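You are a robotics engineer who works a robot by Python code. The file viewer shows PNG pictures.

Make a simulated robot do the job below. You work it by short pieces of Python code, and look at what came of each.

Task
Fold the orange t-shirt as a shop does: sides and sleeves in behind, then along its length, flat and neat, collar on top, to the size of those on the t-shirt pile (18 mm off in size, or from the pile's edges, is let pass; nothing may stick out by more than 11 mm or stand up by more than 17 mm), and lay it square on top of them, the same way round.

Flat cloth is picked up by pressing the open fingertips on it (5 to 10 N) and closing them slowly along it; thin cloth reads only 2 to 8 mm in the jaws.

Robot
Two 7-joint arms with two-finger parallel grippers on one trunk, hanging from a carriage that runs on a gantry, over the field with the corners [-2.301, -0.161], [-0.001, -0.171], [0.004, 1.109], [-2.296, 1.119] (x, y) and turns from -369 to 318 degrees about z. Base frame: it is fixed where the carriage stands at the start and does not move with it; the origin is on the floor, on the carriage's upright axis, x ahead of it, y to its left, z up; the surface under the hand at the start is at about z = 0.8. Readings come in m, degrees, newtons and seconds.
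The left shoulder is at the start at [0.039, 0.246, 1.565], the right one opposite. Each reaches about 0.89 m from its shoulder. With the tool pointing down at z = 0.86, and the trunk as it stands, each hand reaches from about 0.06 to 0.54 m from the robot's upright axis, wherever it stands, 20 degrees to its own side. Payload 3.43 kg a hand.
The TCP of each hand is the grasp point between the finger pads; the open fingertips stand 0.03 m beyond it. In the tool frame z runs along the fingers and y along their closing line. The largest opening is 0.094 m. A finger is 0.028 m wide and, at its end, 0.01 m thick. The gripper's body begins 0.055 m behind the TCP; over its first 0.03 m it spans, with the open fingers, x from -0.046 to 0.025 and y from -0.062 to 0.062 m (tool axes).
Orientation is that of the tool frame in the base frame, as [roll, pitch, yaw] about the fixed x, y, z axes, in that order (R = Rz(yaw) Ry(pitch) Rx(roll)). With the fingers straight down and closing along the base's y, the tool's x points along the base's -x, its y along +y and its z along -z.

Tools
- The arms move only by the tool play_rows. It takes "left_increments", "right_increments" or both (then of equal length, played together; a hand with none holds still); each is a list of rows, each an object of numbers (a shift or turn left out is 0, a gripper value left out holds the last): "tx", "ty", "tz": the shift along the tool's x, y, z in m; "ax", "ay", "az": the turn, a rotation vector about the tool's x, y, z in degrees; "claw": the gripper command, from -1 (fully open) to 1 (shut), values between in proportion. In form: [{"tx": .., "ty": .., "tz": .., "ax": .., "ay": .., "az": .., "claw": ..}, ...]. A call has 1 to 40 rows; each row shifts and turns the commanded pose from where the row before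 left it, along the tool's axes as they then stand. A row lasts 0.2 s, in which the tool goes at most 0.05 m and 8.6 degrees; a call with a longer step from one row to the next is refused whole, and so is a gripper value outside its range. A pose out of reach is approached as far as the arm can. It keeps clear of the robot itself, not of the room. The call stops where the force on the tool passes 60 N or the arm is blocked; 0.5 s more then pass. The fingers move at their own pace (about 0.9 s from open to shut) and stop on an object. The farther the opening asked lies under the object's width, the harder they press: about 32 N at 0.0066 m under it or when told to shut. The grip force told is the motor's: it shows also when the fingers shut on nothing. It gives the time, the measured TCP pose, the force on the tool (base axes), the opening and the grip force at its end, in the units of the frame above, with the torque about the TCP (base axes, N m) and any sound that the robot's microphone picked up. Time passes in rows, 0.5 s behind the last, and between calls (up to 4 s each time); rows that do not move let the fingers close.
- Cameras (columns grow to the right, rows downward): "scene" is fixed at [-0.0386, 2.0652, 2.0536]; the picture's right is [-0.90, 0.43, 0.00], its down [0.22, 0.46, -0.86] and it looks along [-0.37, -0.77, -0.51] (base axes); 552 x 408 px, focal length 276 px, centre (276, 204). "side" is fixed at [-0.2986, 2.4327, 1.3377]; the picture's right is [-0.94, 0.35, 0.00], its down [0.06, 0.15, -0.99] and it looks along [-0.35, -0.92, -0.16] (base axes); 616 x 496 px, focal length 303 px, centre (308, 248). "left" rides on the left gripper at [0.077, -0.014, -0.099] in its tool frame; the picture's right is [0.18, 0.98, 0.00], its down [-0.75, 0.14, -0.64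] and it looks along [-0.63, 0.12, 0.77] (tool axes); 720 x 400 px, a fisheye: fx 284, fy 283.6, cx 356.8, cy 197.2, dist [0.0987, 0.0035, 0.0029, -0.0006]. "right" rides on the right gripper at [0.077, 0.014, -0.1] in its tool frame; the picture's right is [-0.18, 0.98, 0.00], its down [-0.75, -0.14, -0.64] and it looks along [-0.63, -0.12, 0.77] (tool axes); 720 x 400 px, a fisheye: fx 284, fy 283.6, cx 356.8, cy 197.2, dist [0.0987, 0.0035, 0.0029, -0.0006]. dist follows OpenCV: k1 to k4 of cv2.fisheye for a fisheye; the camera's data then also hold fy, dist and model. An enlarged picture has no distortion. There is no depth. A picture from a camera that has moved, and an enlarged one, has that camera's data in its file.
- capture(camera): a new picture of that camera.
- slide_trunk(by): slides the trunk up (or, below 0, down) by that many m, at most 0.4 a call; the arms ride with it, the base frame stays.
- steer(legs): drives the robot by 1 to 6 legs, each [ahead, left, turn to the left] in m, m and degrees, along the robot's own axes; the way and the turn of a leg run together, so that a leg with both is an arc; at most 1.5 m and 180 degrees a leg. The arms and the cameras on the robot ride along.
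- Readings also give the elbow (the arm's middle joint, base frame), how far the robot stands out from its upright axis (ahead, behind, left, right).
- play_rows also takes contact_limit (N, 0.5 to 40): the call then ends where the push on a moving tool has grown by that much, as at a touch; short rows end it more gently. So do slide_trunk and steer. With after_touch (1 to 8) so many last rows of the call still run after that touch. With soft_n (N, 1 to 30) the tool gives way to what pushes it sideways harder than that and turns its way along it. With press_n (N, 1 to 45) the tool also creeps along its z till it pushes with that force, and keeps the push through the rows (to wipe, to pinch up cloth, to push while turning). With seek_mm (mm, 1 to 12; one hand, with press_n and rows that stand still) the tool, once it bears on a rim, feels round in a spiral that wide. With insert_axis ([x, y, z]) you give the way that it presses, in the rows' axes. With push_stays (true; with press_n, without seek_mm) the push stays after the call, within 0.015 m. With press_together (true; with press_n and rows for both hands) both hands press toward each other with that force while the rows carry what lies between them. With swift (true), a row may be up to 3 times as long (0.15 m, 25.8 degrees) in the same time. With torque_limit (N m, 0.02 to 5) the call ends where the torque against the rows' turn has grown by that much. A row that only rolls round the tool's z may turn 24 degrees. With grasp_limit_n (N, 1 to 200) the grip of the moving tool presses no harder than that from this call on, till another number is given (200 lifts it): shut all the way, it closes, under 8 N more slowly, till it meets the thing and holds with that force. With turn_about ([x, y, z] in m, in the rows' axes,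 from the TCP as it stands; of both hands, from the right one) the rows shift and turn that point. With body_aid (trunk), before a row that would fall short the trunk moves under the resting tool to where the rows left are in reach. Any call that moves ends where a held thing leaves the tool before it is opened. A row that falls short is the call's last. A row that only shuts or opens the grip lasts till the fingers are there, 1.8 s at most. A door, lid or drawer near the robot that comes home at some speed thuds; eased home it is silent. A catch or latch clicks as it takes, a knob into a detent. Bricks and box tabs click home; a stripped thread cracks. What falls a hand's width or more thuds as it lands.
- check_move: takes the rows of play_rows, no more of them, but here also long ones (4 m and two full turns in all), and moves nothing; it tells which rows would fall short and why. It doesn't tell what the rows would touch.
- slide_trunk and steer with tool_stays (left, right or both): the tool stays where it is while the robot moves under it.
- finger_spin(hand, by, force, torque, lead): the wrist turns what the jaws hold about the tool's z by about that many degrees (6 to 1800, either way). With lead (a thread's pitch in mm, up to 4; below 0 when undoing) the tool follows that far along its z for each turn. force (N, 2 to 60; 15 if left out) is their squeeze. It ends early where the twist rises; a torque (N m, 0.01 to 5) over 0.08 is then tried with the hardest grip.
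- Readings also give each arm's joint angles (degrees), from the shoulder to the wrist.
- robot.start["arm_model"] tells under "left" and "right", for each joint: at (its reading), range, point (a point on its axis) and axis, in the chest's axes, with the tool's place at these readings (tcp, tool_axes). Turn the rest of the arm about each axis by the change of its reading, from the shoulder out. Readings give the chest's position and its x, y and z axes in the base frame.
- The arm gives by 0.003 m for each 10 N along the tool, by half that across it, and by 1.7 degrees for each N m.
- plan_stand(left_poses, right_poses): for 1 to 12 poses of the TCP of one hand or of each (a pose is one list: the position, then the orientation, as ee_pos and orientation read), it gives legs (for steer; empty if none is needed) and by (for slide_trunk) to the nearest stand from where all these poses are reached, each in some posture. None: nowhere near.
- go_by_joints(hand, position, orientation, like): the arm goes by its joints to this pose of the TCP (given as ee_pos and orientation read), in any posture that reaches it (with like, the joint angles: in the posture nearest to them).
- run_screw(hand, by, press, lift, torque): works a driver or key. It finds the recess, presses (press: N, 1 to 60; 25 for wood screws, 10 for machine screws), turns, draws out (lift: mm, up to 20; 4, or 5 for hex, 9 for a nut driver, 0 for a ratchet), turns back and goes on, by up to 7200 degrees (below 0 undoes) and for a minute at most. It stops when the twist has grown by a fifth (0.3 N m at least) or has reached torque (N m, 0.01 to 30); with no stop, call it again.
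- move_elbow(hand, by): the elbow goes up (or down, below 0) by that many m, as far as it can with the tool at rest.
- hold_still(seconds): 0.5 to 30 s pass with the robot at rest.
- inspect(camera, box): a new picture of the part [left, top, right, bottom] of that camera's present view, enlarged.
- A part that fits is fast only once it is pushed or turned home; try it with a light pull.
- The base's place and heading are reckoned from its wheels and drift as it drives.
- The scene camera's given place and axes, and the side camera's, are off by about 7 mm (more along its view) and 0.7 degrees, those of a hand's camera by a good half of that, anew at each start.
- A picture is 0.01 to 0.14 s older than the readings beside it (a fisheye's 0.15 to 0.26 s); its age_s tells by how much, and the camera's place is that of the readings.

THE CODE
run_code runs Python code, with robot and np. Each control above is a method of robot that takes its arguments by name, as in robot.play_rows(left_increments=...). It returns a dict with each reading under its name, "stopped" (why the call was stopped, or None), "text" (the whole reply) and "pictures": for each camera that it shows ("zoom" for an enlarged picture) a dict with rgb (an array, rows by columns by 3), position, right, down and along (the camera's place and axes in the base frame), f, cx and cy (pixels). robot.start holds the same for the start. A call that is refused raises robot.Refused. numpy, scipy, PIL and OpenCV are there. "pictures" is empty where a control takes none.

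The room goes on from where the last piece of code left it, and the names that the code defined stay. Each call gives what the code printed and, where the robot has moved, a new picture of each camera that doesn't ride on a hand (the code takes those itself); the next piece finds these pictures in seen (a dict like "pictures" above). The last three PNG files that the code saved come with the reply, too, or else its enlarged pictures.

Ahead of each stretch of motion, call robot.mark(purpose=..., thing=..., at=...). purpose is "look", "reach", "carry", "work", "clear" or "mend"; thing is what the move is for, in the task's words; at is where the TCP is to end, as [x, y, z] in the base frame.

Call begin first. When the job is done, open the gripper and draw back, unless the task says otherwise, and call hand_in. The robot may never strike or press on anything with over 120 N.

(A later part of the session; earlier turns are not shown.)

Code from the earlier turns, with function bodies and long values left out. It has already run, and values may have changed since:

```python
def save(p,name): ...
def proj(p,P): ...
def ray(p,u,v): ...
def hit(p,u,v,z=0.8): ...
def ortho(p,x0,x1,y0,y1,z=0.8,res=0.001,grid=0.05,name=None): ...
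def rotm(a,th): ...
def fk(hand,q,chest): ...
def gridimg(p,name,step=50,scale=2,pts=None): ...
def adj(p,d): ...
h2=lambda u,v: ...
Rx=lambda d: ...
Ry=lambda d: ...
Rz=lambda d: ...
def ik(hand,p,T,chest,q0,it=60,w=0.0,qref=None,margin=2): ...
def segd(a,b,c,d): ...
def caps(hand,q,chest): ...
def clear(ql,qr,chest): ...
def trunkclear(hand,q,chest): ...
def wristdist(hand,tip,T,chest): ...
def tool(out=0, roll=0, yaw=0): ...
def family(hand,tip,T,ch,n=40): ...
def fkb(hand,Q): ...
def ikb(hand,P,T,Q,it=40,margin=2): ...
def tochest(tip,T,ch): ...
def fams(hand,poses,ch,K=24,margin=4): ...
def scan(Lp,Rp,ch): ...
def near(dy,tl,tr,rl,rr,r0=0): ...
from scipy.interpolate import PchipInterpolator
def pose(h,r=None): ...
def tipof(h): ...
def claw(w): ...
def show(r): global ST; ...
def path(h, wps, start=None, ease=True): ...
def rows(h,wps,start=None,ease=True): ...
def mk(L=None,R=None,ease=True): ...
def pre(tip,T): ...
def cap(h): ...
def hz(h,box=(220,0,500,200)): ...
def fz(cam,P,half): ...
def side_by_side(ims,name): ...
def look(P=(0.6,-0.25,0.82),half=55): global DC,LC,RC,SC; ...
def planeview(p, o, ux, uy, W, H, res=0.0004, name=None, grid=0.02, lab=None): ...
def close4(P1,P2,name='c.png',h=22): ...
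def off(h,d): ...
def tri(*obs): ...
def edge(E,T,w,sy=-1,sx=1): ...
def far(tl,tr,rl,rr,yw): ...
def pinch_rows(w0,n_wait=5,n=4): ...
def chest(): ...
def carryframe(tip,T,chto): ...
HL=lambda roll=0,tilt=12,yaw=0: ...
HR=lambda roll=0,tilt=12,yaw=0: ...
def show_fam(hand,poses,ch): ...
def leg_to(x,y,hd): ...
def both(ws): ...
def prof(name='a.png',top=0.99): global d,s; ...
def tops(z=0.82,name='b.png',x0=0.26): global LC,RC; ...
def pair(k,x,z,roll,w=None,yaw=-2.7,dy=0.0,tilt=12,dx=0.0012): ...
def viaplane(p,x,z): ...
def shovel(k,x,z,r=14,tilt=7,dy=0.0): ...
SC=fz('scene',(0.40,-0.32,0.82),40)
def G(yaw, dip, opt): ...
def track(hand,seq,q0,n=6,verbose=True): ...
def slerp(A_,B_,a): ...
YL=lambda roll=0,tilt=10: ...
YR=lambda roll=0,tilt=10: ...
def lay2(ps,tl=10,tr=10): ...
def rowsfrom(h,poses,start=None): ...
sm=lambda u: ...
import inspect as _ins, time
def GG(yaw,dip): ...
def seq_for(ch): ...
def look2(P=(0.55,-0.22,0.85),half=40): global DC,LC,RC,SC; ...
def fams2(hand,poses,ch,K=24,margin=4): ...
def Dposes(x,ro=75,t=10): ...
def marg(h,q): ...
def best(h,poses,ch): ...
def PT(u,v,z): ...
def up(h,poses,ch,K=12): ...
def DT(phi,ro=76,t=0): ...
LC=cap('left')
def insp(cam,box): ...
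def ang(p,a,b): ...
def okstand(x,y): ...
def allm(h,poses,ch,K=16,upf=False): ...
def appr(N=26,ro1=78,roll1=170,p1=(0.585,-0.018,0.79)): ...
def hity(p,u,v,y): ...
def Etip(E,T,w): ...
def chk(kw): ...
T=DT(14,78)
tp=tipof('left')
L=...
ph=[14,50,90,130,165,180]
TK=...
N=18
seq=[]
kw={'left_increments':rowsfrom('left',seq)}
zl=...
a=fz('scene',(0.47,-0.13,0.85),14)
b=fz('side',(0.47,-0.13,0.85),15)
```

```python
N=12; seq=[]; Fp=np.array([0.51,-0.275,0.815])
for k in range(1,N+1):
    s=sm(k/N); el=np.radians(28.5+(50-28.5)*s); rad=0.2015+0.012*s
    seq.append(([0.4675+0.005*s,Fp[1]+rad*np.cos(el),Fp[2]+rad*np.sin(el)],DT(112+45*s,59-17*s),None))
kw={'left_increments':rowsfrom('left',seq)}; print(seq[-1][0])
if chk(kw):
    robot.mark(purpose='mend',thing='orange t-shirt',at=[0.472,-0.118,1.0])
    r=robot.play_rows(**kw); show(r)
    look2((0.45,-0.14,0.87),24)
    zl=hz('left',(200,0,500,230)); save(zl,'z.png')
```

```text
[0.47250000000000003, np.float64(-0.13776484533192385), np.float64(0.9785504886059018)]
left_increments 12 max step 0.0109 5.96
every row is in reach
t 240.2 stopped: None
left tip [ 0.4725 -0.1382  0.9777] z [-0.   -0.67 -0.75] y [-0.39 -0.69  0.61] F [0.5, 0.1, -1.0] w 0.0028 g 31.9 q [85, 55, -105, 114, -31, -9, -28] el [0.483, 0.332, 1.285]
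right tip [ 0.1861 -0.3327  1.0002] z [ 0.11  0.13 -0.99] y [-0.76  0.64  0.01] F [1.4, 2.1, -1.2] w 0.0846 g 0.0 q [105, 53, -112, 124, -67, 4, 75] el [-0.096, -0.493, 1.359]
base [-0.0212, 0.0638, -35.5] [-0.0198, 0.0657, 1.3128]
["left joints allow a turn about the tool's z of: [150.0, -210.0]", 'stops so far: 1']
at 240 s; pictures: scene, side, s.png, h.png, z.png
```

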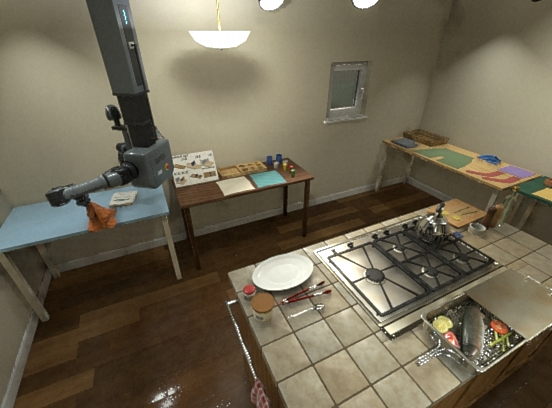

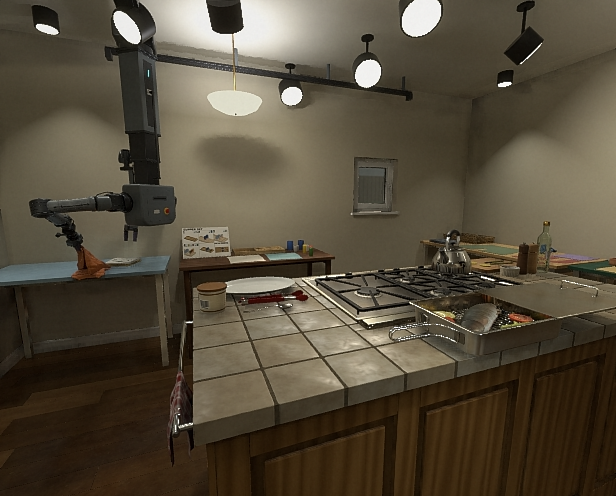

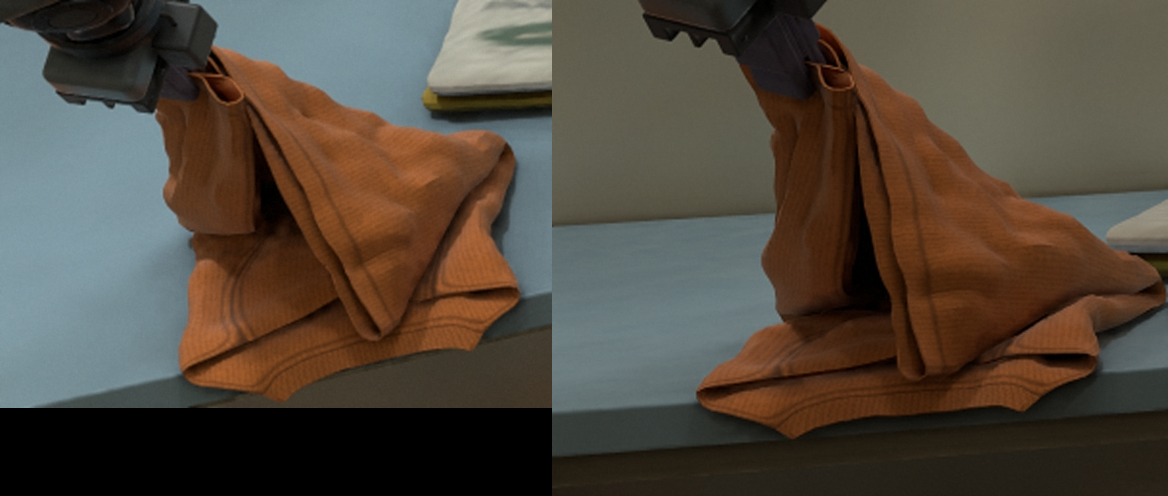

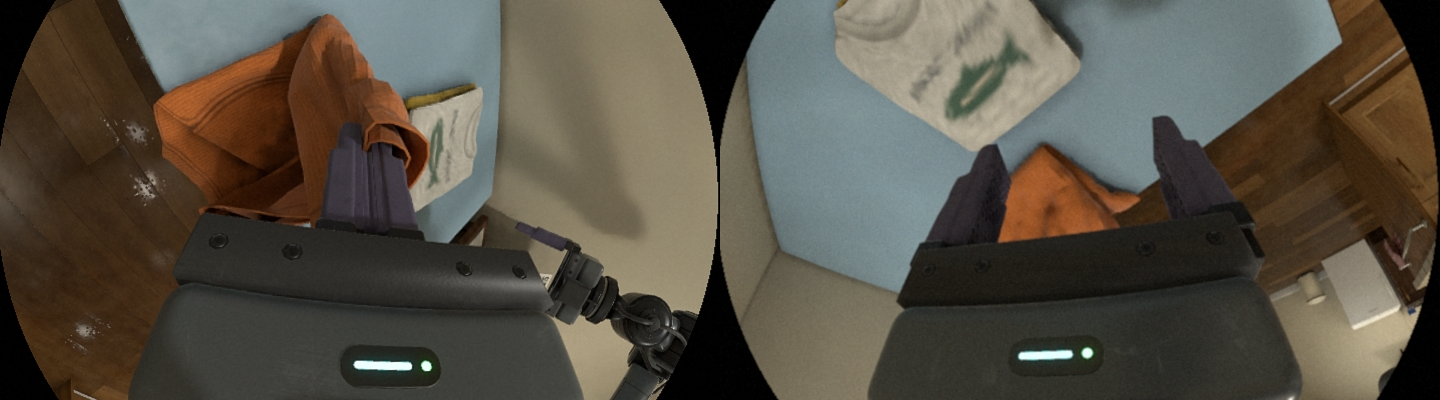

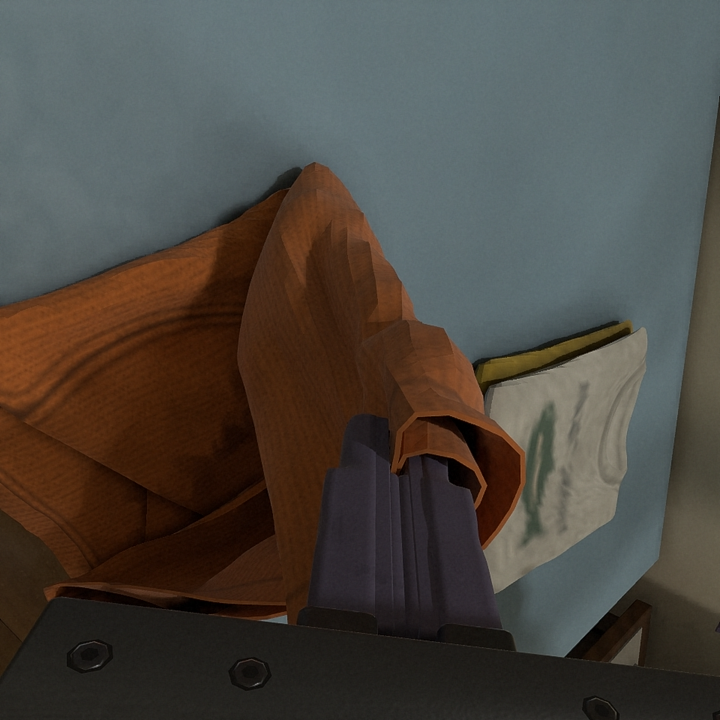

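```python
print('-x hem corner',tri((SC,378,341),(DC,363,379),(zl,46,590)))
print('-x seam corner',tri((SC,337,292),(DC,343,332)))
print('+x tip',tri((SC,238,100),(DC,297,86)))
print('fold +x',[hit(zl,315,163,z).round(3) for z in (0.81,0.83,0.85)],tri((SC,163,192),(DC,210,257),(zl,315,163)))
print('fold -x',tri((SC,510,148),(DC,613,270)))
print('seam low',tri((SC,254,232),(DC,292,305)))
ortho(zl,0.30,0.62,-0.33,-0.03,z=0.81,res=0.0005,name='o.png')
zr=hz('right',(270,130,440,250)); ortho(zr,0.28,0.62,-0.33,-0.03,z=0.81,res=0.0005,name='o2.png')
a=fz('scene',(0.40,-0.10,0.84),12); b=fz('side',(0.40,-0.10,0.84),13)
side_by_side([a['rgb'],b['rgb']],'s.png')
```

```text
-x hem corner (array([ 0.4043, -0.0503,  0.8058]), [[-0.5, -3.6], [6.0, 0.4], [-0.4, -0.2]])
-x seam corner (array([ 0.4229, -0.0804,  0.8295]), [[-0.3, -0.1], [0.3, -0.1]])
+x tip (array([ 0.436 , -0.0931,  0.9775]), [[1.0, -0.7], [-1.6, 0.3]])
fold +x [array([ 0.531, -0.262,  0.81 ]), array([ 0.532, -0.248,  0.83 ]), array([ 0.534, -0.234,  0.85 ])] (array([ 0.5334, -0.2341,  0.8497]), [[-5.4, -0.2], [-2.1, 3.5], [0.2, 0.5]])
fold -x (array([ 0.3202, -0.238 ,  0.8256]), [[2.8, -1.7], [-4.1, 1.1]])
seam low (array([ 0.4799, -0.1926,  0.826 ]), [[-0.3, -0.1], [0.3, -0.1]])
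at 240 s; pictures: o.png, o2.png, s.png
```

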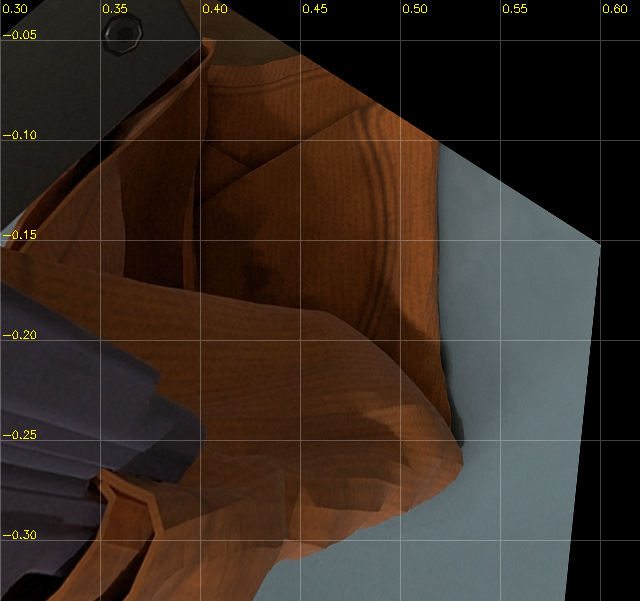

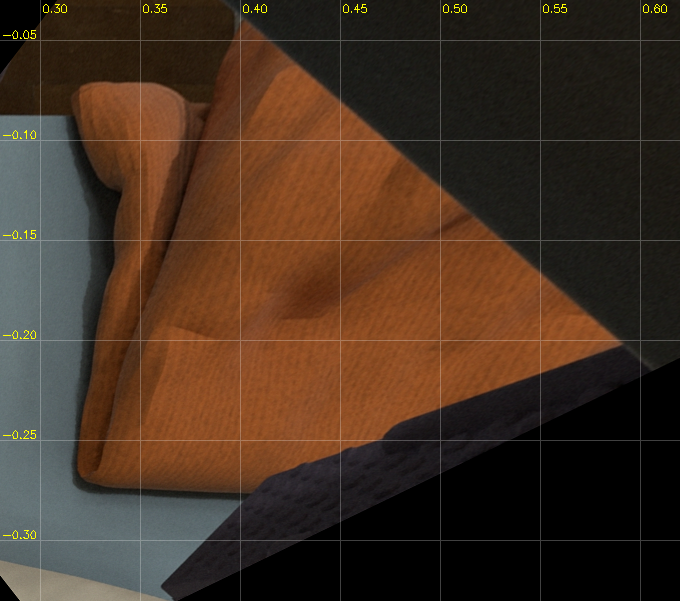

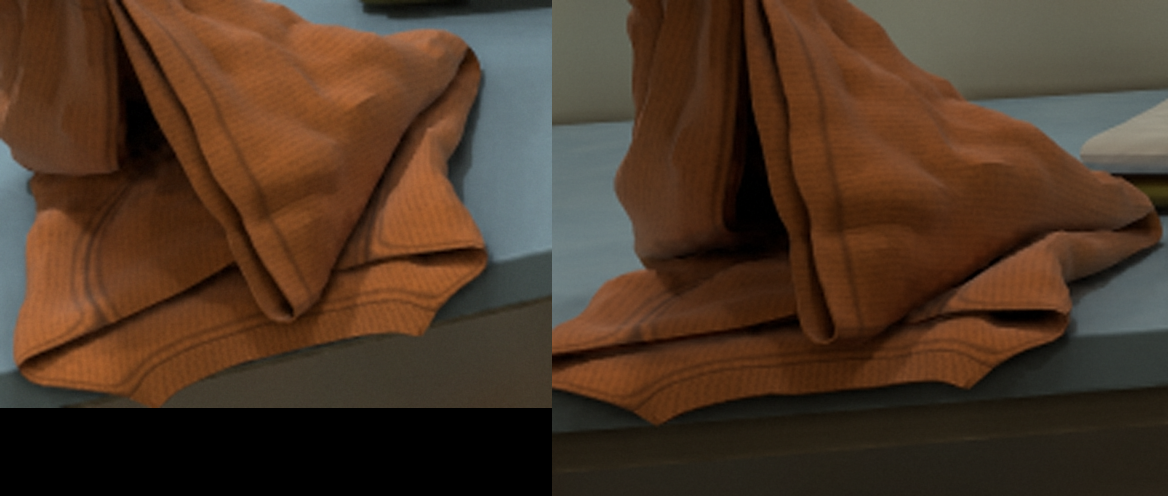

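```python
def RT(ro,t,rho=0): return YR(ro,t)@Rz(rho)
T=RT(55,20,40); print('x',T[:,0].round(2),'y',T[:,1].round(2),'z',T[:,2].round(2))
T=RT(55,20,-40); print('x',T[:,0].round(2),'y',T[:,1].round(2),'z',T[:,2].round(2))
```

```text
x [-0.72  0.15 -0.68] y [ 0.6   0.62 -0.5 ] z [ 0.34 -0.77 -0.54]
x [-0.72 -0.58  0.38] y [-0.6   0.26 -0.75] z [ 0.34 -0.77 -0.54]
at 240 s; pictures: none, as the robot has not moved
```

```python
LPs=[([0.4725,-0.138,0.978],DT(157,42)),([0.482,-0.245,1.03],DT(180,25)),([0.484,-0.073,0.835],DT(180,65))]
def RPs(t): return [([0.40,-0.05,0.87],RT(52,t,40)),([0.415,-0.085,0.85],RT(52,t,40)),([0.35,-0.138,0.978],RT(40,t)),([0.35,-0.245,1.03],RT(25,t)),([0.35,-0.075,0.83],RT(55,t))]
t=time.time(); res=[]
for xb,yb in ((-0.004,0.045),(-0.06,0.045),(-0.11,0.055),(-0.16,0.075),(-0.21,0.115),(-0.06,-0.02),(-0.14,0.0)):
  for hd in (5,-5,-15,-25,-35):
    for zt in (1.22,1.313,1.40):
      ch=[xb,yb,zt,hd]
      ml,_=allm('left',LPs,ch,K=10)
      if ml.min()<3: continue
      for tr in (15,25):
        mr,qs=allm('right',RPs(tr),ch,K=12,upf=False)
        res.append((min(ml.min(),mr.min()),xb,yb,hd,zt,tr,ml.round(),mr.round(),qs[1].round(),qs[3].round()))
print(time.time()-t)
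for r_ in sorted(res,key=lambda r:-r[0])[:16]: print(r_[1:])
```

```text
4.484839916229248
(-0.11, 0.055, -15, 1.4, 25, array([42.,  7., 20.]), array([ 8.,  9.,  7., 16., 13.]), array([ 44., -14., -93.,  39., -14., -88., 104.]), array([ 20.,  25., -41., 113.,  -2., -99.,  22.]))
(-0.06, 0.045, -25, 1.4, 25, array([48., 34., 60.]), array([ 3.,  3.,  6., 14.,  8.]), array([  38.,  -20., -104.,   39.,   23.,  -88.,   72.]), array([  33.,   25.,  -67.,  114.,   29., -101.,    5.]))
(-0.16, 0.075, -25, 1.22, 25, array([37., 17., 49.]), array([ 5.,  8.,  3., 18.,  7.]), array([ 55., -15., -84.,  56.,  -2., -99.,  75.]), array([ 128.,    4., -129.,   98.,  -61.,   -1.,  149.]))
(-0.004, 0.045, -5, 1.22, 15, array([38.,  8., 55.]), array([-1., -1.,  7., -1., -1.]), array([ 105.,  -10., -133.,  102.,  -82.,   -1., -137.]), array([ 138.,   44., -126.,  133.,  -82.,    8.,  152.]))
(-0.004, 0.045, -5, 1.22, 25, array([38.,  8., 55.]), array([-1., -1.,  7., -1., -1.]), array([ 105.,  -10., -134.,  106.,  -82.,  -11., -135.]), array([   3.,  -11.,   15.,  138.,  -59., -105.,   21.]))
(-0.004, 0.045, -5, 1.313, 15, array([40.,  8., 49.]), array([-1., -1.,  4., -1., -1.]), array([  37.,   14.,  -85.,   86.,    8., -111.,   87.]), array([ 135.,   11., -145.,  139.,  -59.,   -6., -170.]))
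(-0.004, 0.045, -5, 1.313, 25, array([40.,  8., 49.]), array([-1., -1., -1., -1., -1.]), array([  88.,  -18., -142.,   88.,  -82.,  -16., -135.]), array([ 108.,   58., -116.,  141.,  -82.,  -31.,  155.]))
(-0.004, 0.045, -5, 1.4, 15, array([38.,  6., 38.]), array([-1.,  3.,  4.,  2., -1.]), array([  33.,    4.,  -84.,   69.,   -3., -112.,  100.]), array([ 114.,   14., -144.,  132.,  -66.,  -20., -170.]))
(-0.004, 0.045, -5, 1.4, 25, array([38.,  6., 38.]), array([-1.,  6., -1.,  6., -1.]), array([  37.,    8.,  -95.,   75.,   -0., -109.,  103.]), array([  68.,   50., -123.,  136.,   71., -109.,   20.]))
(-0.004, 0.045, -15, 1.22, 15, array([38., 24., 47.]), array([-1., -1.,  2., -1., -1.]), array([ 43.,  15., -86.,  93.,  11., -98.,  75.]), array([  -1.,   26.,  -17.,  142.,   -5., -104.,    9.]))
(-0.004, 0.045, -15, 1.22, 25, array([38., 24., 47.]), array([-1., -1.,  4., -1., -1.]), array([ 109.,  -15., -134.,  104.,  -73.,  -13., -143.]), array([ 163.,  -13., -145.,  142.,  -33.,   -1., -165.]))
(-0.004, 0.045, -15, 1.313, 15, array([44., 24., 61.]), array([-1., -1.,  2., -1., -1.]), array([  87.,  -21., -138.,   80.,  -80.,  -13., -148.]), array([ -3.,  40., -31., 139.,  13., -94.,  11.]))
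(-0.004, 0.045, -15, 1.313, 25, array([44., 24., 61.]), array([-1., -1., -1., -1., -1.]), array([  87.,  -21., -140.,   84.,  -78.,  -23., -146.]), array([  65.,  -21., -145.,    4.,   74.,  113., -121.]))
(-0.004, 0.045, -15, 1.4, 15, array([49., 23., 52.]), array([ 3.,  8., -1., -1.,  3.]), array([  37.,   -6.,  -96.,   59.,   15., -107.,   83.]), array([  89.,   35., -110.,  118.,  -82.,  -31.,  150.]))
(-0.004, 0.045, -15, 1.4, 25, array([49., 23., 52.]), array([ 6., 10., -1., 11.,  5.]), array([  39.,   -1.,  -98.,   67.,   -6., -105.,  104.]), array([  20.,   42.,  -59.,  131.,   15., -104.,   26.]))
(-0.004, 0.045, -25, 1.22, 15, array([30., 29., 39.]), array([-1., -1., -1.,  6., -1.]), array([  45.,   -2.,  -86.,   80.,   -5., -103.,   84.]), array([ 130.,   12., -116.,  124.,  -77.,    5.,  166.]))
at 240 s; pictures: none, as the robot has not moved
```

```python
L=[(8,[0.438,-0.160,1.004],DT(172,36),None)]
kw=mk(L)
if chk(kw):
    robot.mark(purpose='mend',thing='orange t-shirt',at=[0.438,-0.142,1.028])
    r=robot.play_rows(**kw); show(r)
    look2((0.45,-0.14,0.87),24)
    zl=hz('left',(200,0,500,230)); ortho(zl,0.30,0.62,-0.33,-0.03,z=0.81,res=0.0005,name='o.png'); print(zl['position'])
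```

```text
left_increments 8 max step 0.0093 2.92
every row is in reach
t 242.2 stopped: None
left tip [ 0.4377 -0.1597  1.0042] z [ 0.   -0.59 -0.81] y [-0.14 -0.8   0.58] F [0.1, -0.2, -1.3] w 0.0028 g 31.9 q [89, 48, -102, 117, -43, -13, -1] el [0.492, 0.29, 1.303]
right tip [ 0.1861 -0.3326  1.0001] z [ 0.11  0.13 -0.99] y [-0.76  0.64  0.01] F [1.6, 0.3, -0.5] w 0.0846 g 0.0 q [105, 53, -112, 124, -67, 4, 75] el [-0.096, -0.493, 1.359]
base [-0.0212, 0.0638, -35.5] [-0.0198, 0.0658, 1.3127]
["left joints allow a turn about the tool's z of: [180.0, -180.0]", 'stops so far: 1']
[ 0.5163 -0.0807  1.1069]
at 243 s; pictures: scene, side, s.png, h.png, o.png
```

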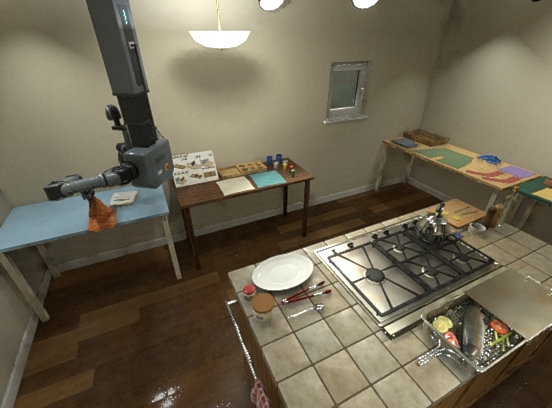

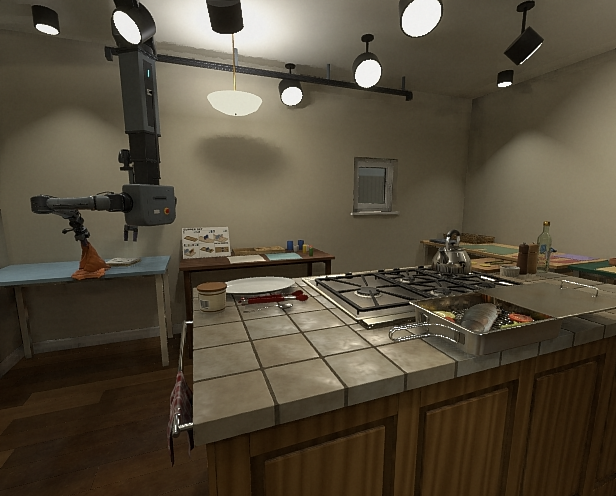

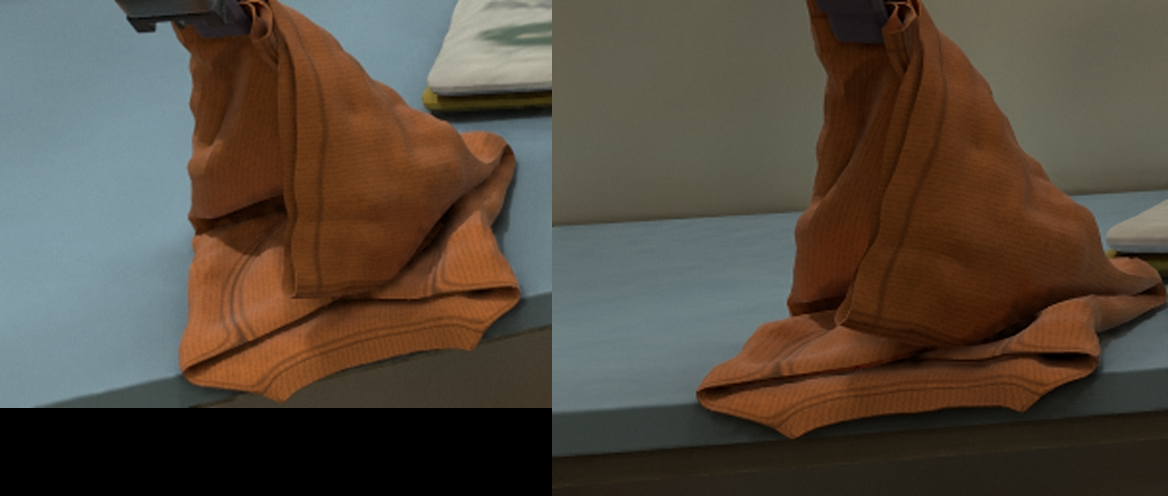

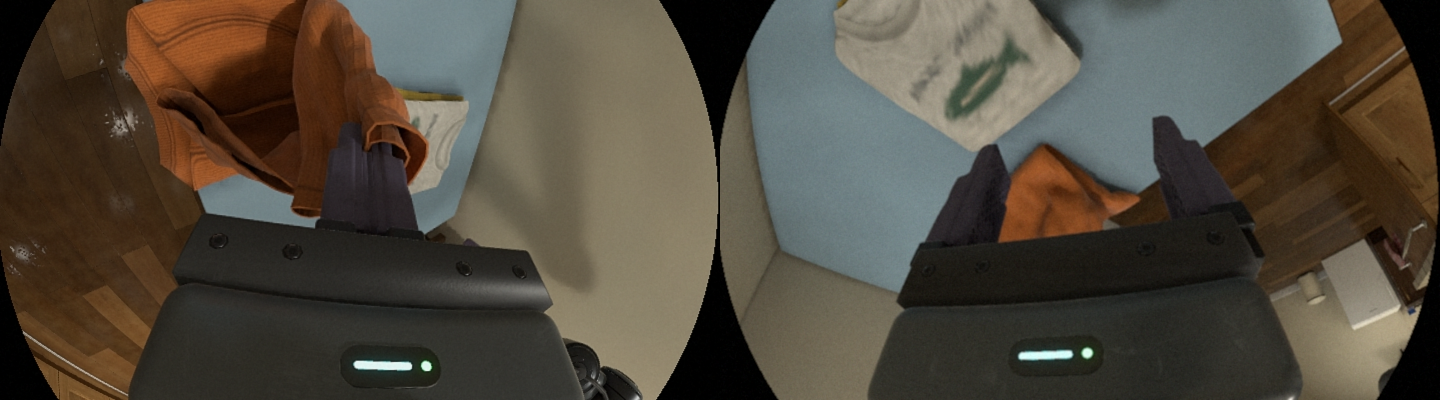

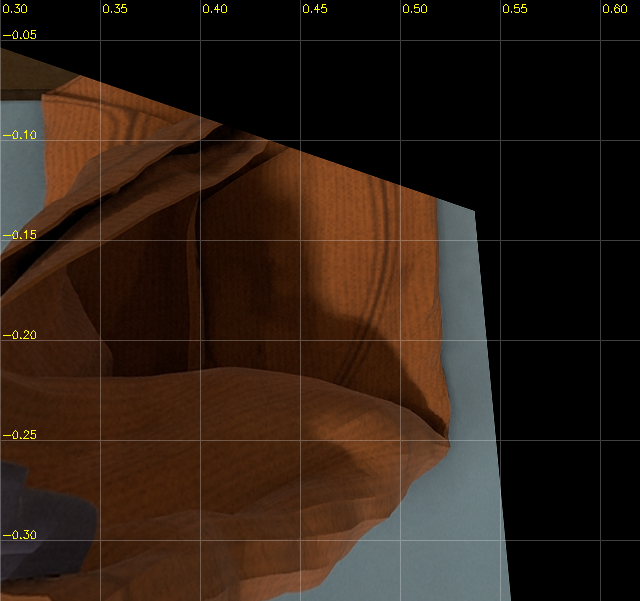

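```python
print('-x hem corner',tri((SC,294,297),(DC,286,322),(LC,160,97)))
L=[(10,[0.362,-0.158,1.001],DT(172,36),None)]
kw=mk(L)
if chk(kw):
    robot.mark(purpose='mend',thing='orange t-shirt',at=[0.362,-0.14,1.025])
    r=robot.play_rows(**kw); show(r)
    look2((0.42,-0.14,0.88),26)
    zr=hz('right',(270,130,440,250)); ortho(zr,0.28,0.62,-0.33,-0.03,z=0.81,res=0.0005,name='o2.png')
```

```text
-x hem corner (array([ 0.4431, -0.0745,  0.8392]), [[2.8, -4.8], [12.0, -1.1], [-0.3, -0.4]])
left_increments 10 max step 0.0112 0.05
every row is in reach
t 245.0 stopped: None
left tip [ 0.3626 -0.1584  1.0014] z [-0.   -0.59 -0.81] y [-0.14 -0.8   0.58] F [0.5, 0.1, -2.2] w 0.0028 g 31.9 q [88, 44, -102, 126, -45, -22, 8] el [0.495, 0.266, 1.299]
right tip [ 0.186  -0.3326  1.    ] z [ 0.11  0.13 -0.99] y [-0.76  0.64  0.01] F [1.6, 0.2, -0.7] w 0.0846 g 0.0 q [105, 53, -112, 124, -67, 4, 75] el [-0.096, -0.494, 1.359]
base [-0.0212, 0.0638, -35.5] [-0.0198, 0.0658, 1.3136]
["left joints allow a turn about the tool's z of: [190.0, -170.0]", 'stops so far: 1']
at 246 s; pictures: scene, side, s.png, h.png, o2.png
```

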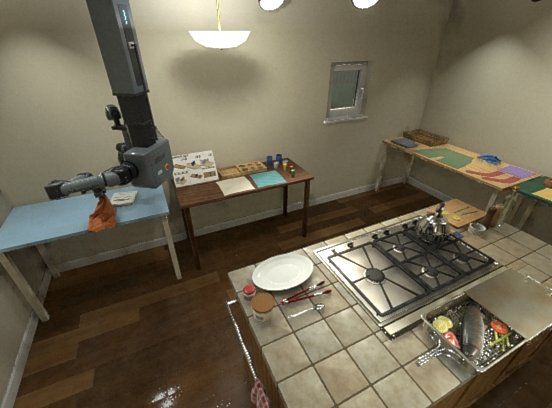

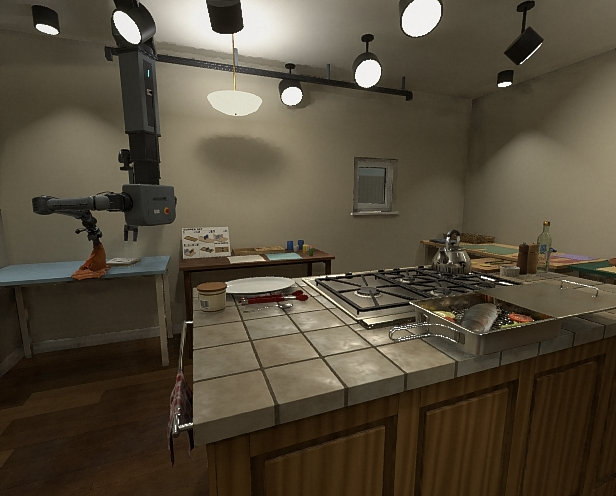

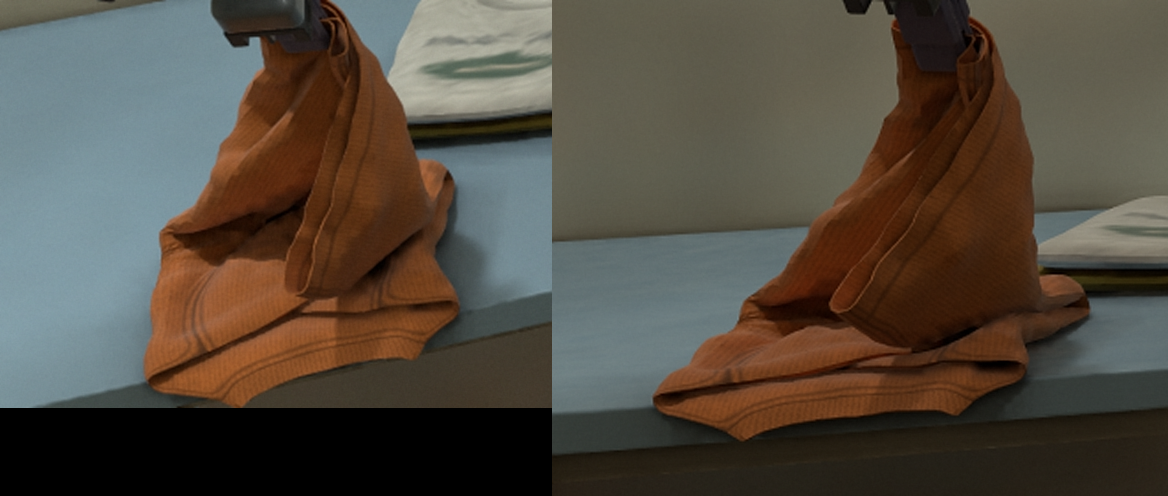

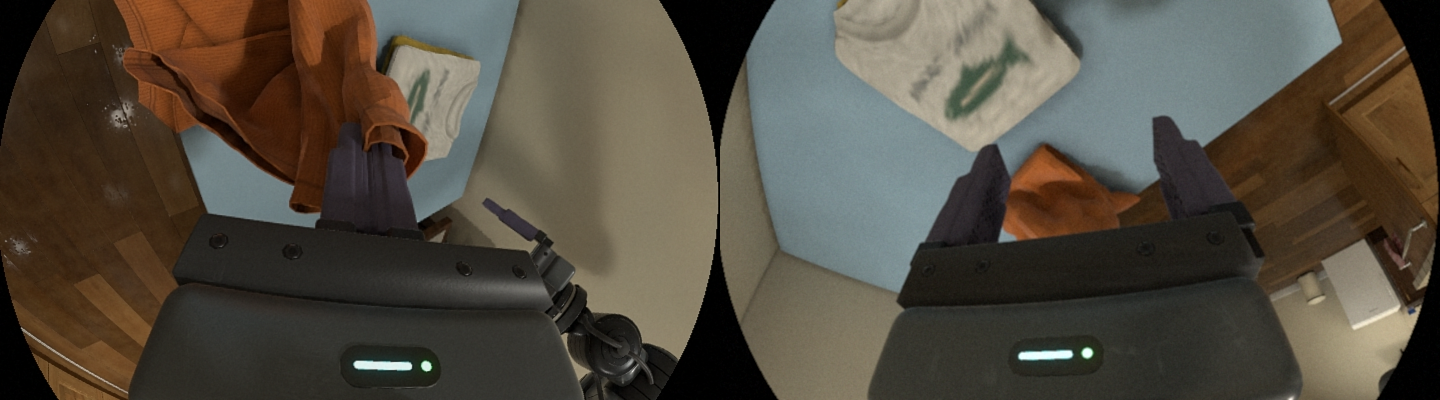

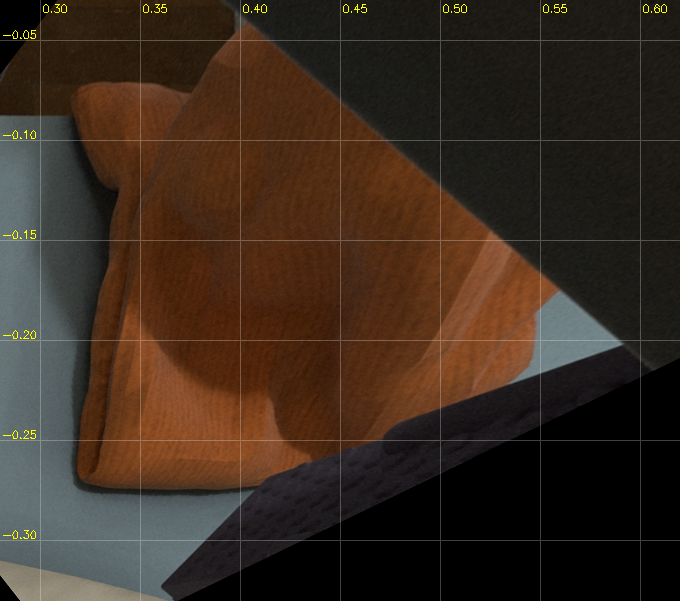

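```python
print('-x hem corner',tri((SC,297,295),(DC,283,313),(LC,124,60)))
print('low pt',tri((SC,375,273),(DC,372,346)))
print('fold +x',tri((SC,161,230),(DC,196,297)))
print('+x shoulder',tri((SC,146,378),(DC,102,402)))
zl=hz('left',(110,0,370,230)); save(zl,'z.png')
a=fz('scene',(0.37,-0.13,0.85),12); b=fz('side',(0.37,-0.13,0.85),13)
side_by_side([a['rgb'],b['rgb']],'s.png')
zr=hz('right',(270,130,440,250)); save(zr,'z2.png')
```

```text
-x hem corner (array([ 0.4068, -0.0539,  0.8545]), [[4.5, -3.5], [15.2, -1.6], [-0.4, -0.6]])
low pt (array([ 0.3786, -0.1184,  0.8175]), [[-9.5, 5.0], [13.9, -4.1]])
fold +x (array([ 0.5127, -0.2252,  0.8353]), [[0.8, -0.6], [-1.3, 0.3]])
+x shoulder (array([ 0.5221, -0.0756,  0.8002]), [[-0.7, 0.1], [0.9, -0.3]])
at 246 s; pictures: z.png, s.png, z2.png
```

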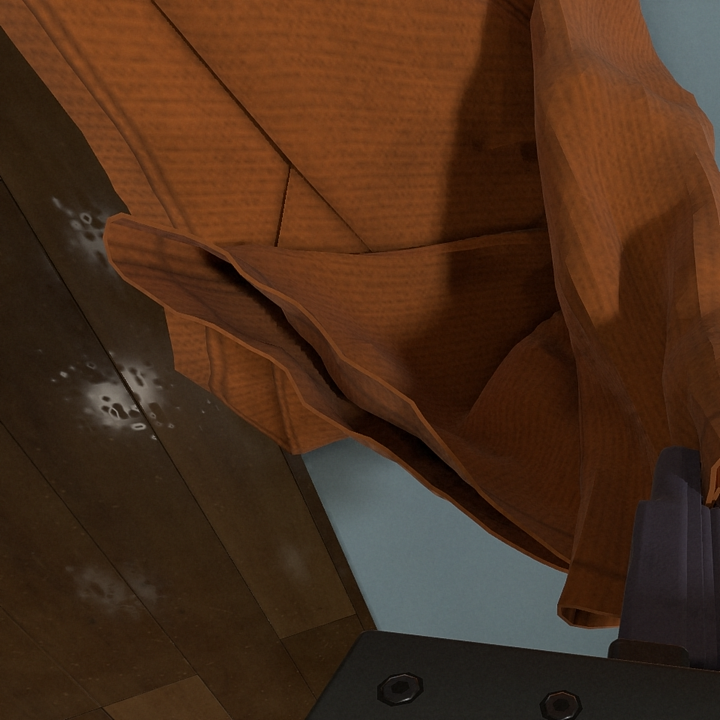

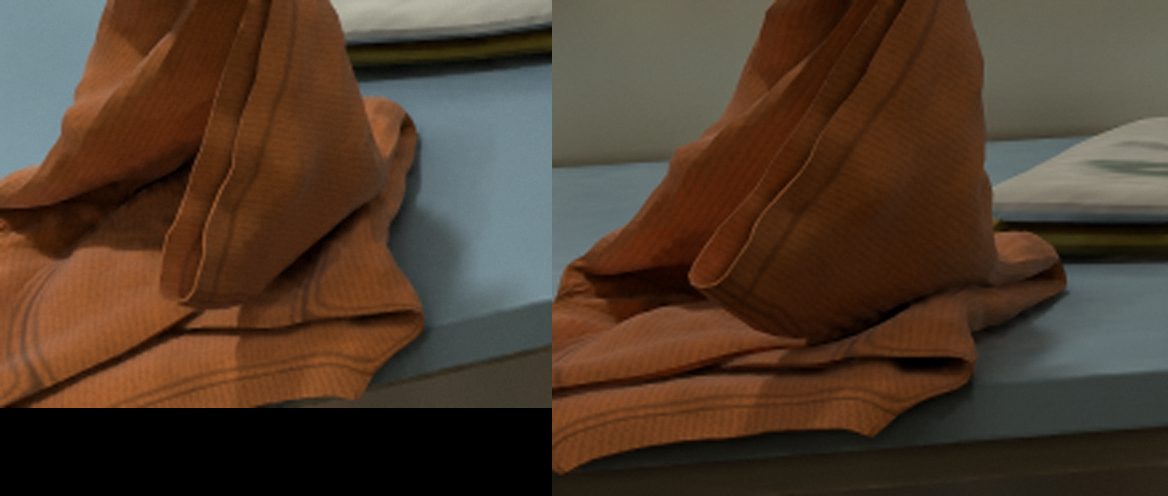

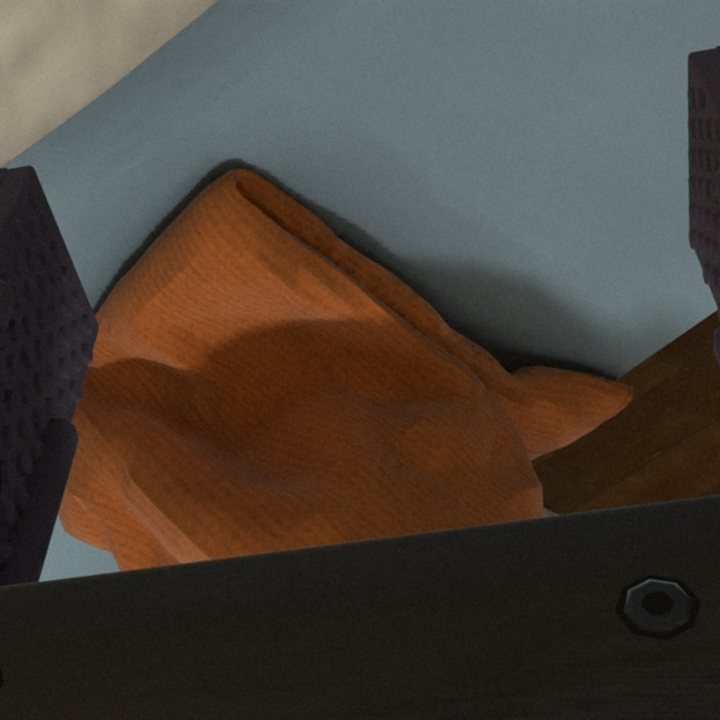

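```python
L=[(5,[0.355,-0.150,0.962],DT(175,46),None),(10,[0.368,-0.133,0.924],DT(178,56),None)]
kw=mk(L)
if chk(kw):
    robot.mark(purpose='mend',thing='orange t-shirt',at=[0.487,-0.044,0.845])
    r=robot.play_rows(**kw); show(r)
    look2((0.42,-0.14,0.85),24)
    zr=hz('right',(270,130,440,250)); ortho(zr,0.28,0.62,-0.33,-0.03,z=0.81,res=0.0005,name='o2.png')
```

```text
left_increments 10 max step 0.0127 2.75
every row is in reach
t 248.3 stopped: None
left tip [ 0.3682 -0.1316  0.9239] z [ 0.   -0.83 -0.56] y [-0.04 -0.56  0.83] F [-0.5, -0.9, -2.1] w 0.0028 g 31.9 q [63, 58, -109, 123, 2, -20, -29] el [0.459, 0.36, 1.213]
right tip [ 0.1861 -0.3326  1.0001] z [ 0.11  0.13 -0.99] y [-0.76  0.64  0.01] F [3.5, 1.2, 0.8] w 0.0846 g 0.1 q [105, 53, -112, 124, -67, 4, 75] el [-0.096, -0.494, 1.359]
base [-0.0212, 0.0638, -35.5] [-0.0198, 0.0658, 1.3136]
["left joints allow a turn about the tool's z of: [150.0, -210.0]", 'stops so far: 1']
at 249 s; pictures: scene, side, s.png, h.png, o2.png
```

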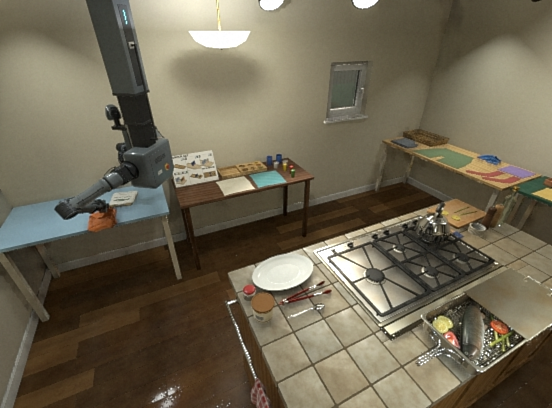

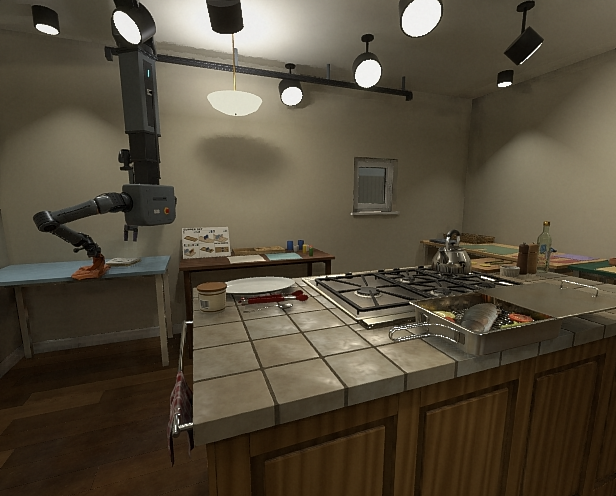

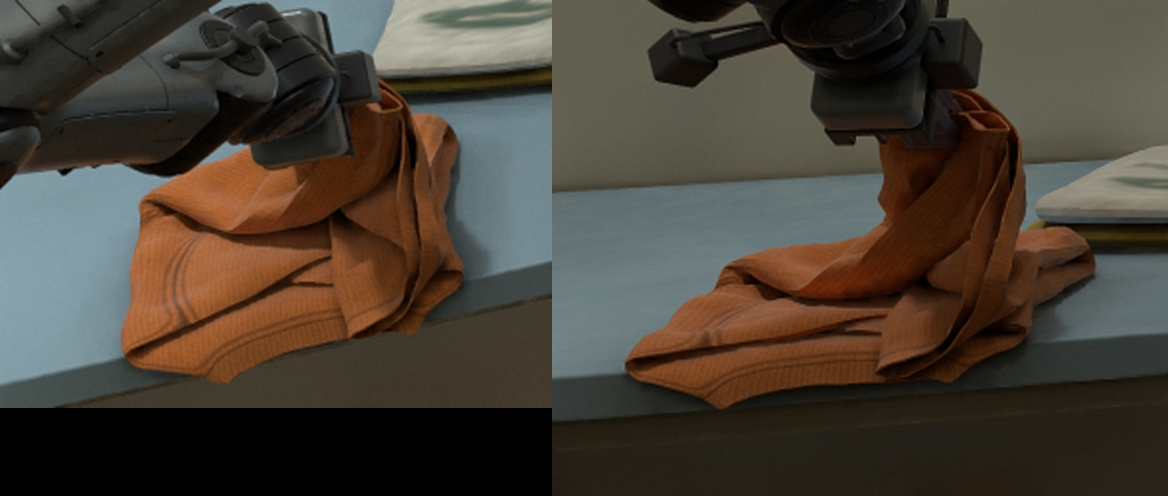

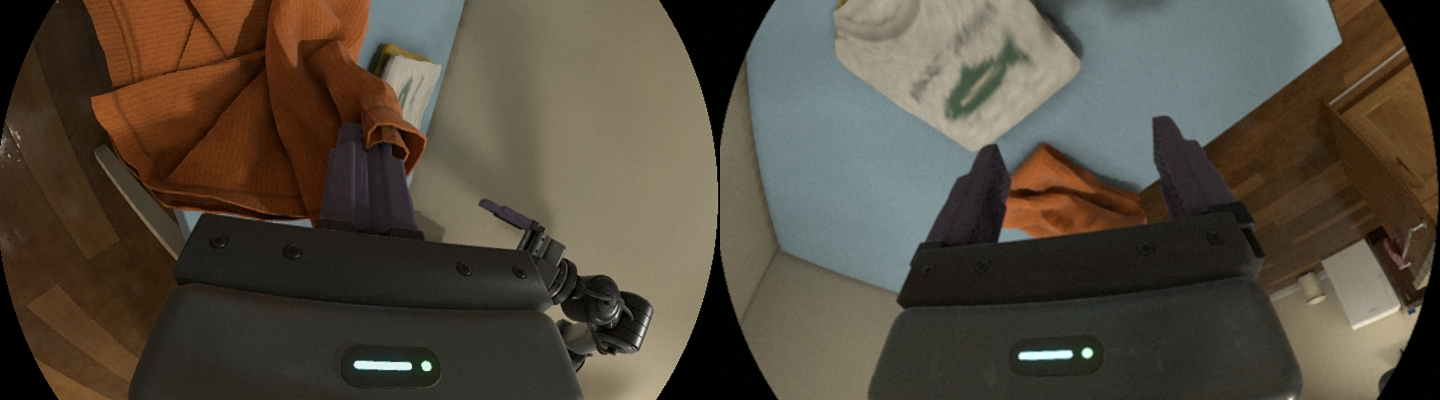

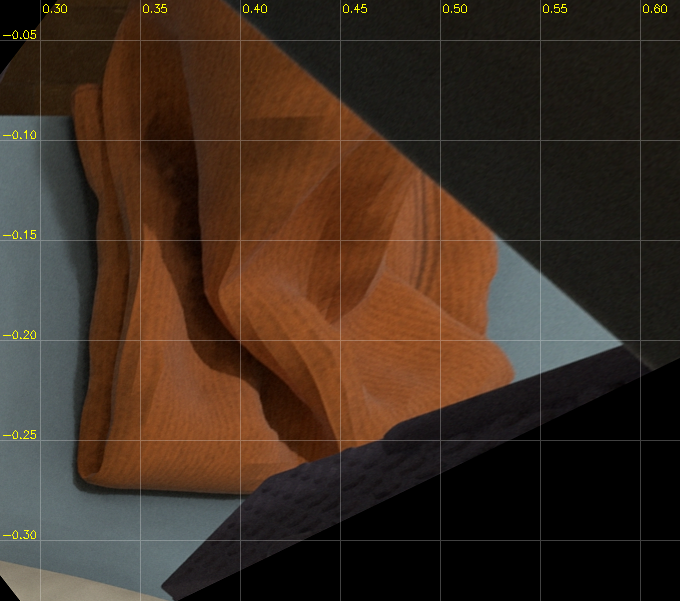

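```python
L=[(5,[0.413,-0.127,0.892],DT(180,62),None),(11,[0.468,-0.112,0.866],DT(180,68),None)]
kw=mk(L)
if chk(kw):
    r=robot.play_rows(**kw); show(r)
    look2((0.42,-0.14,0.85),24)
    zr=hz('right',(270,130,440,250)); ortho(zr,0.28,0.62,-0.33,-0.03,z=0.81,res=0.0005,name='o2.png')
```

```text
left_increments 11 max step 0.015 1.68
every row is in reach
t 253.5 stopped: None
left tip [ 0.4681 -0.1131  0.8653] z [ 0.   -0.93 -0.37] y [ 0.   -0.37  0.93] F [0.6, 0.1, -1.0] w 0.0028 g 32.4 q [55, 56, -109, 98, 18, 8, -31] el [0.446, 0.362, 1.182]
right tip [ 0.1861 -0.3325  1.0001] z [ 0.11  0.13 -0.99] y [-0.76  0.64  0.01] F [4.1, 1.3, 0.6] w 0.0846 g 0.0 q [105, 53, -112, 124, -67, 4, 75] el [-0.096, -0.493, 1.359]
base [-0.0212, 0.0638, -35.5] [-0.0198, 0.0658, 1.3133]
["left joints allow a turn about the tool's z of: [150.0, -220.0]", 'stops so far: 1']
at 254 s; pictures: scene, side, s.png, h.png, o2.png
```

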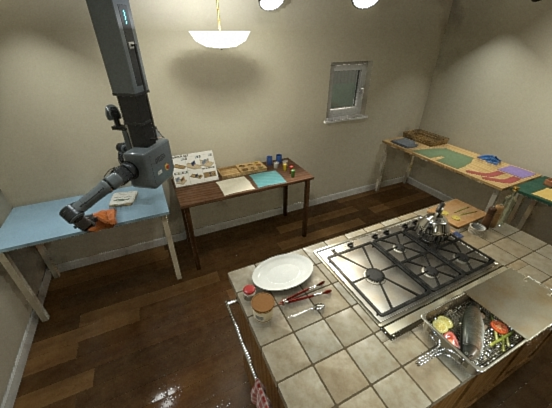

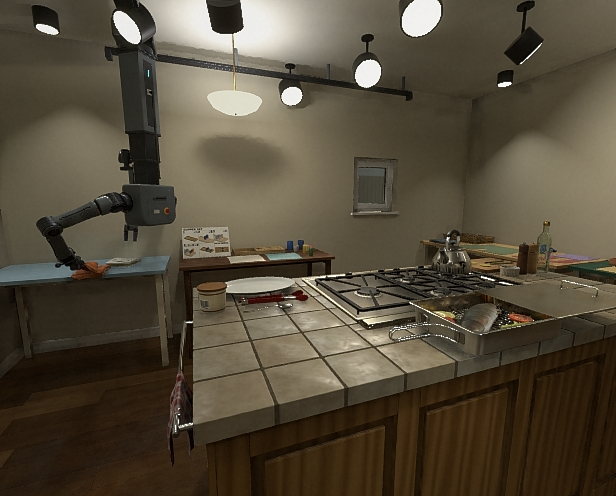

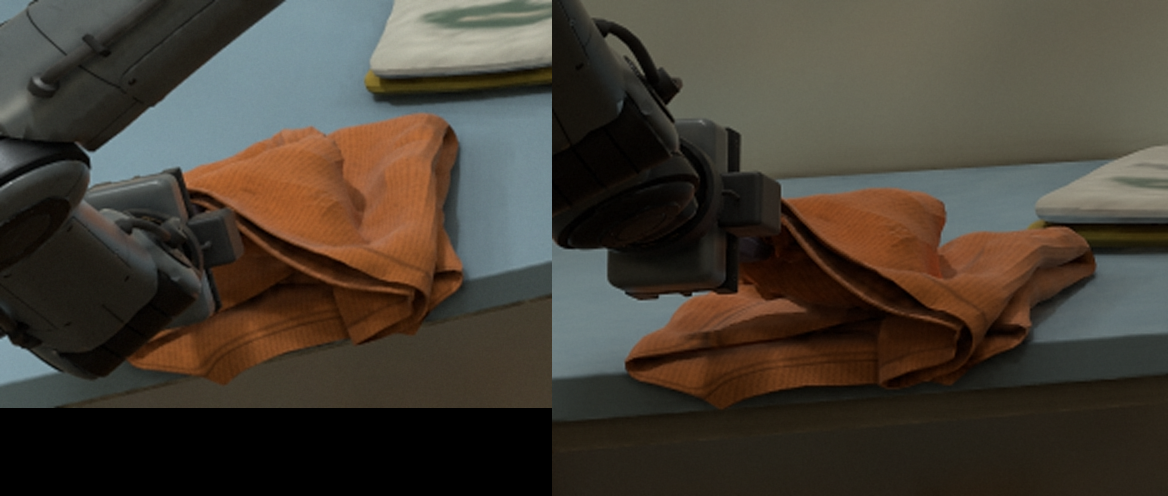

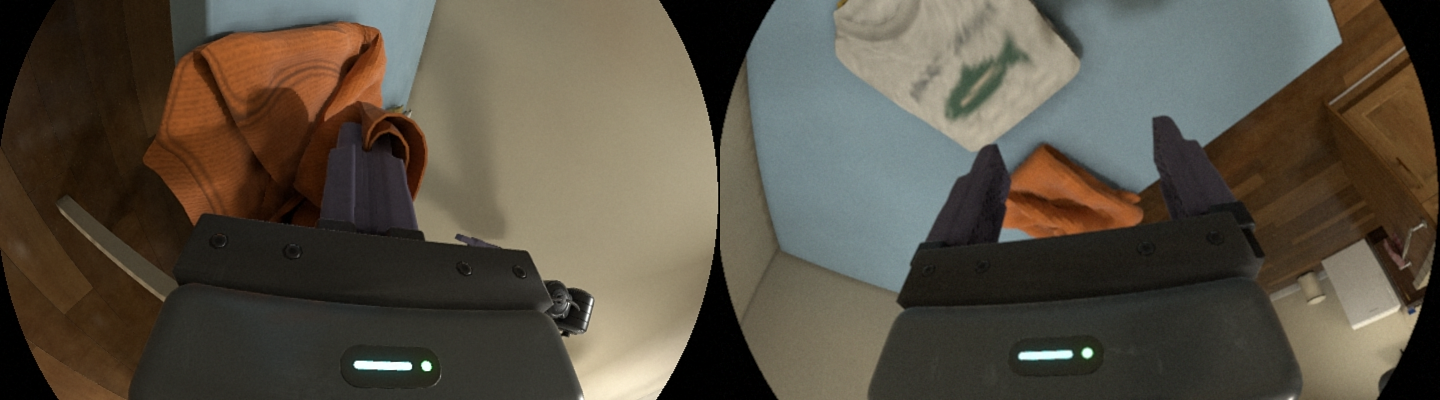

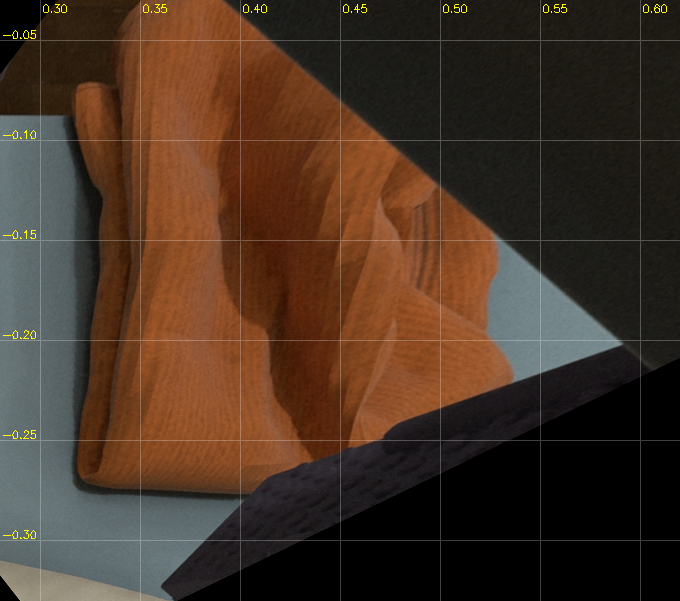

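```python
print(tipof('left'),chest())
zl=hz('left',(250,0,470,200)); save(zl,'z.png')
zr=hz('right',(270,130,440,250)); save(zr,'z2.png')
a=fz('scene',(0.42,-0.17,0.85),15); b=fz('side',(0.42,-0.17,0.85),16)
side_by_side([a['rgb'],b['rgb']],'s.png')
```

```text
[ 0.46814855 -0.11311547  0.8652618 ] [-0.0198, 0.0658, 1.3133, -35.5]
at 254 s; pictures: z.png, z2.png, s.png
```

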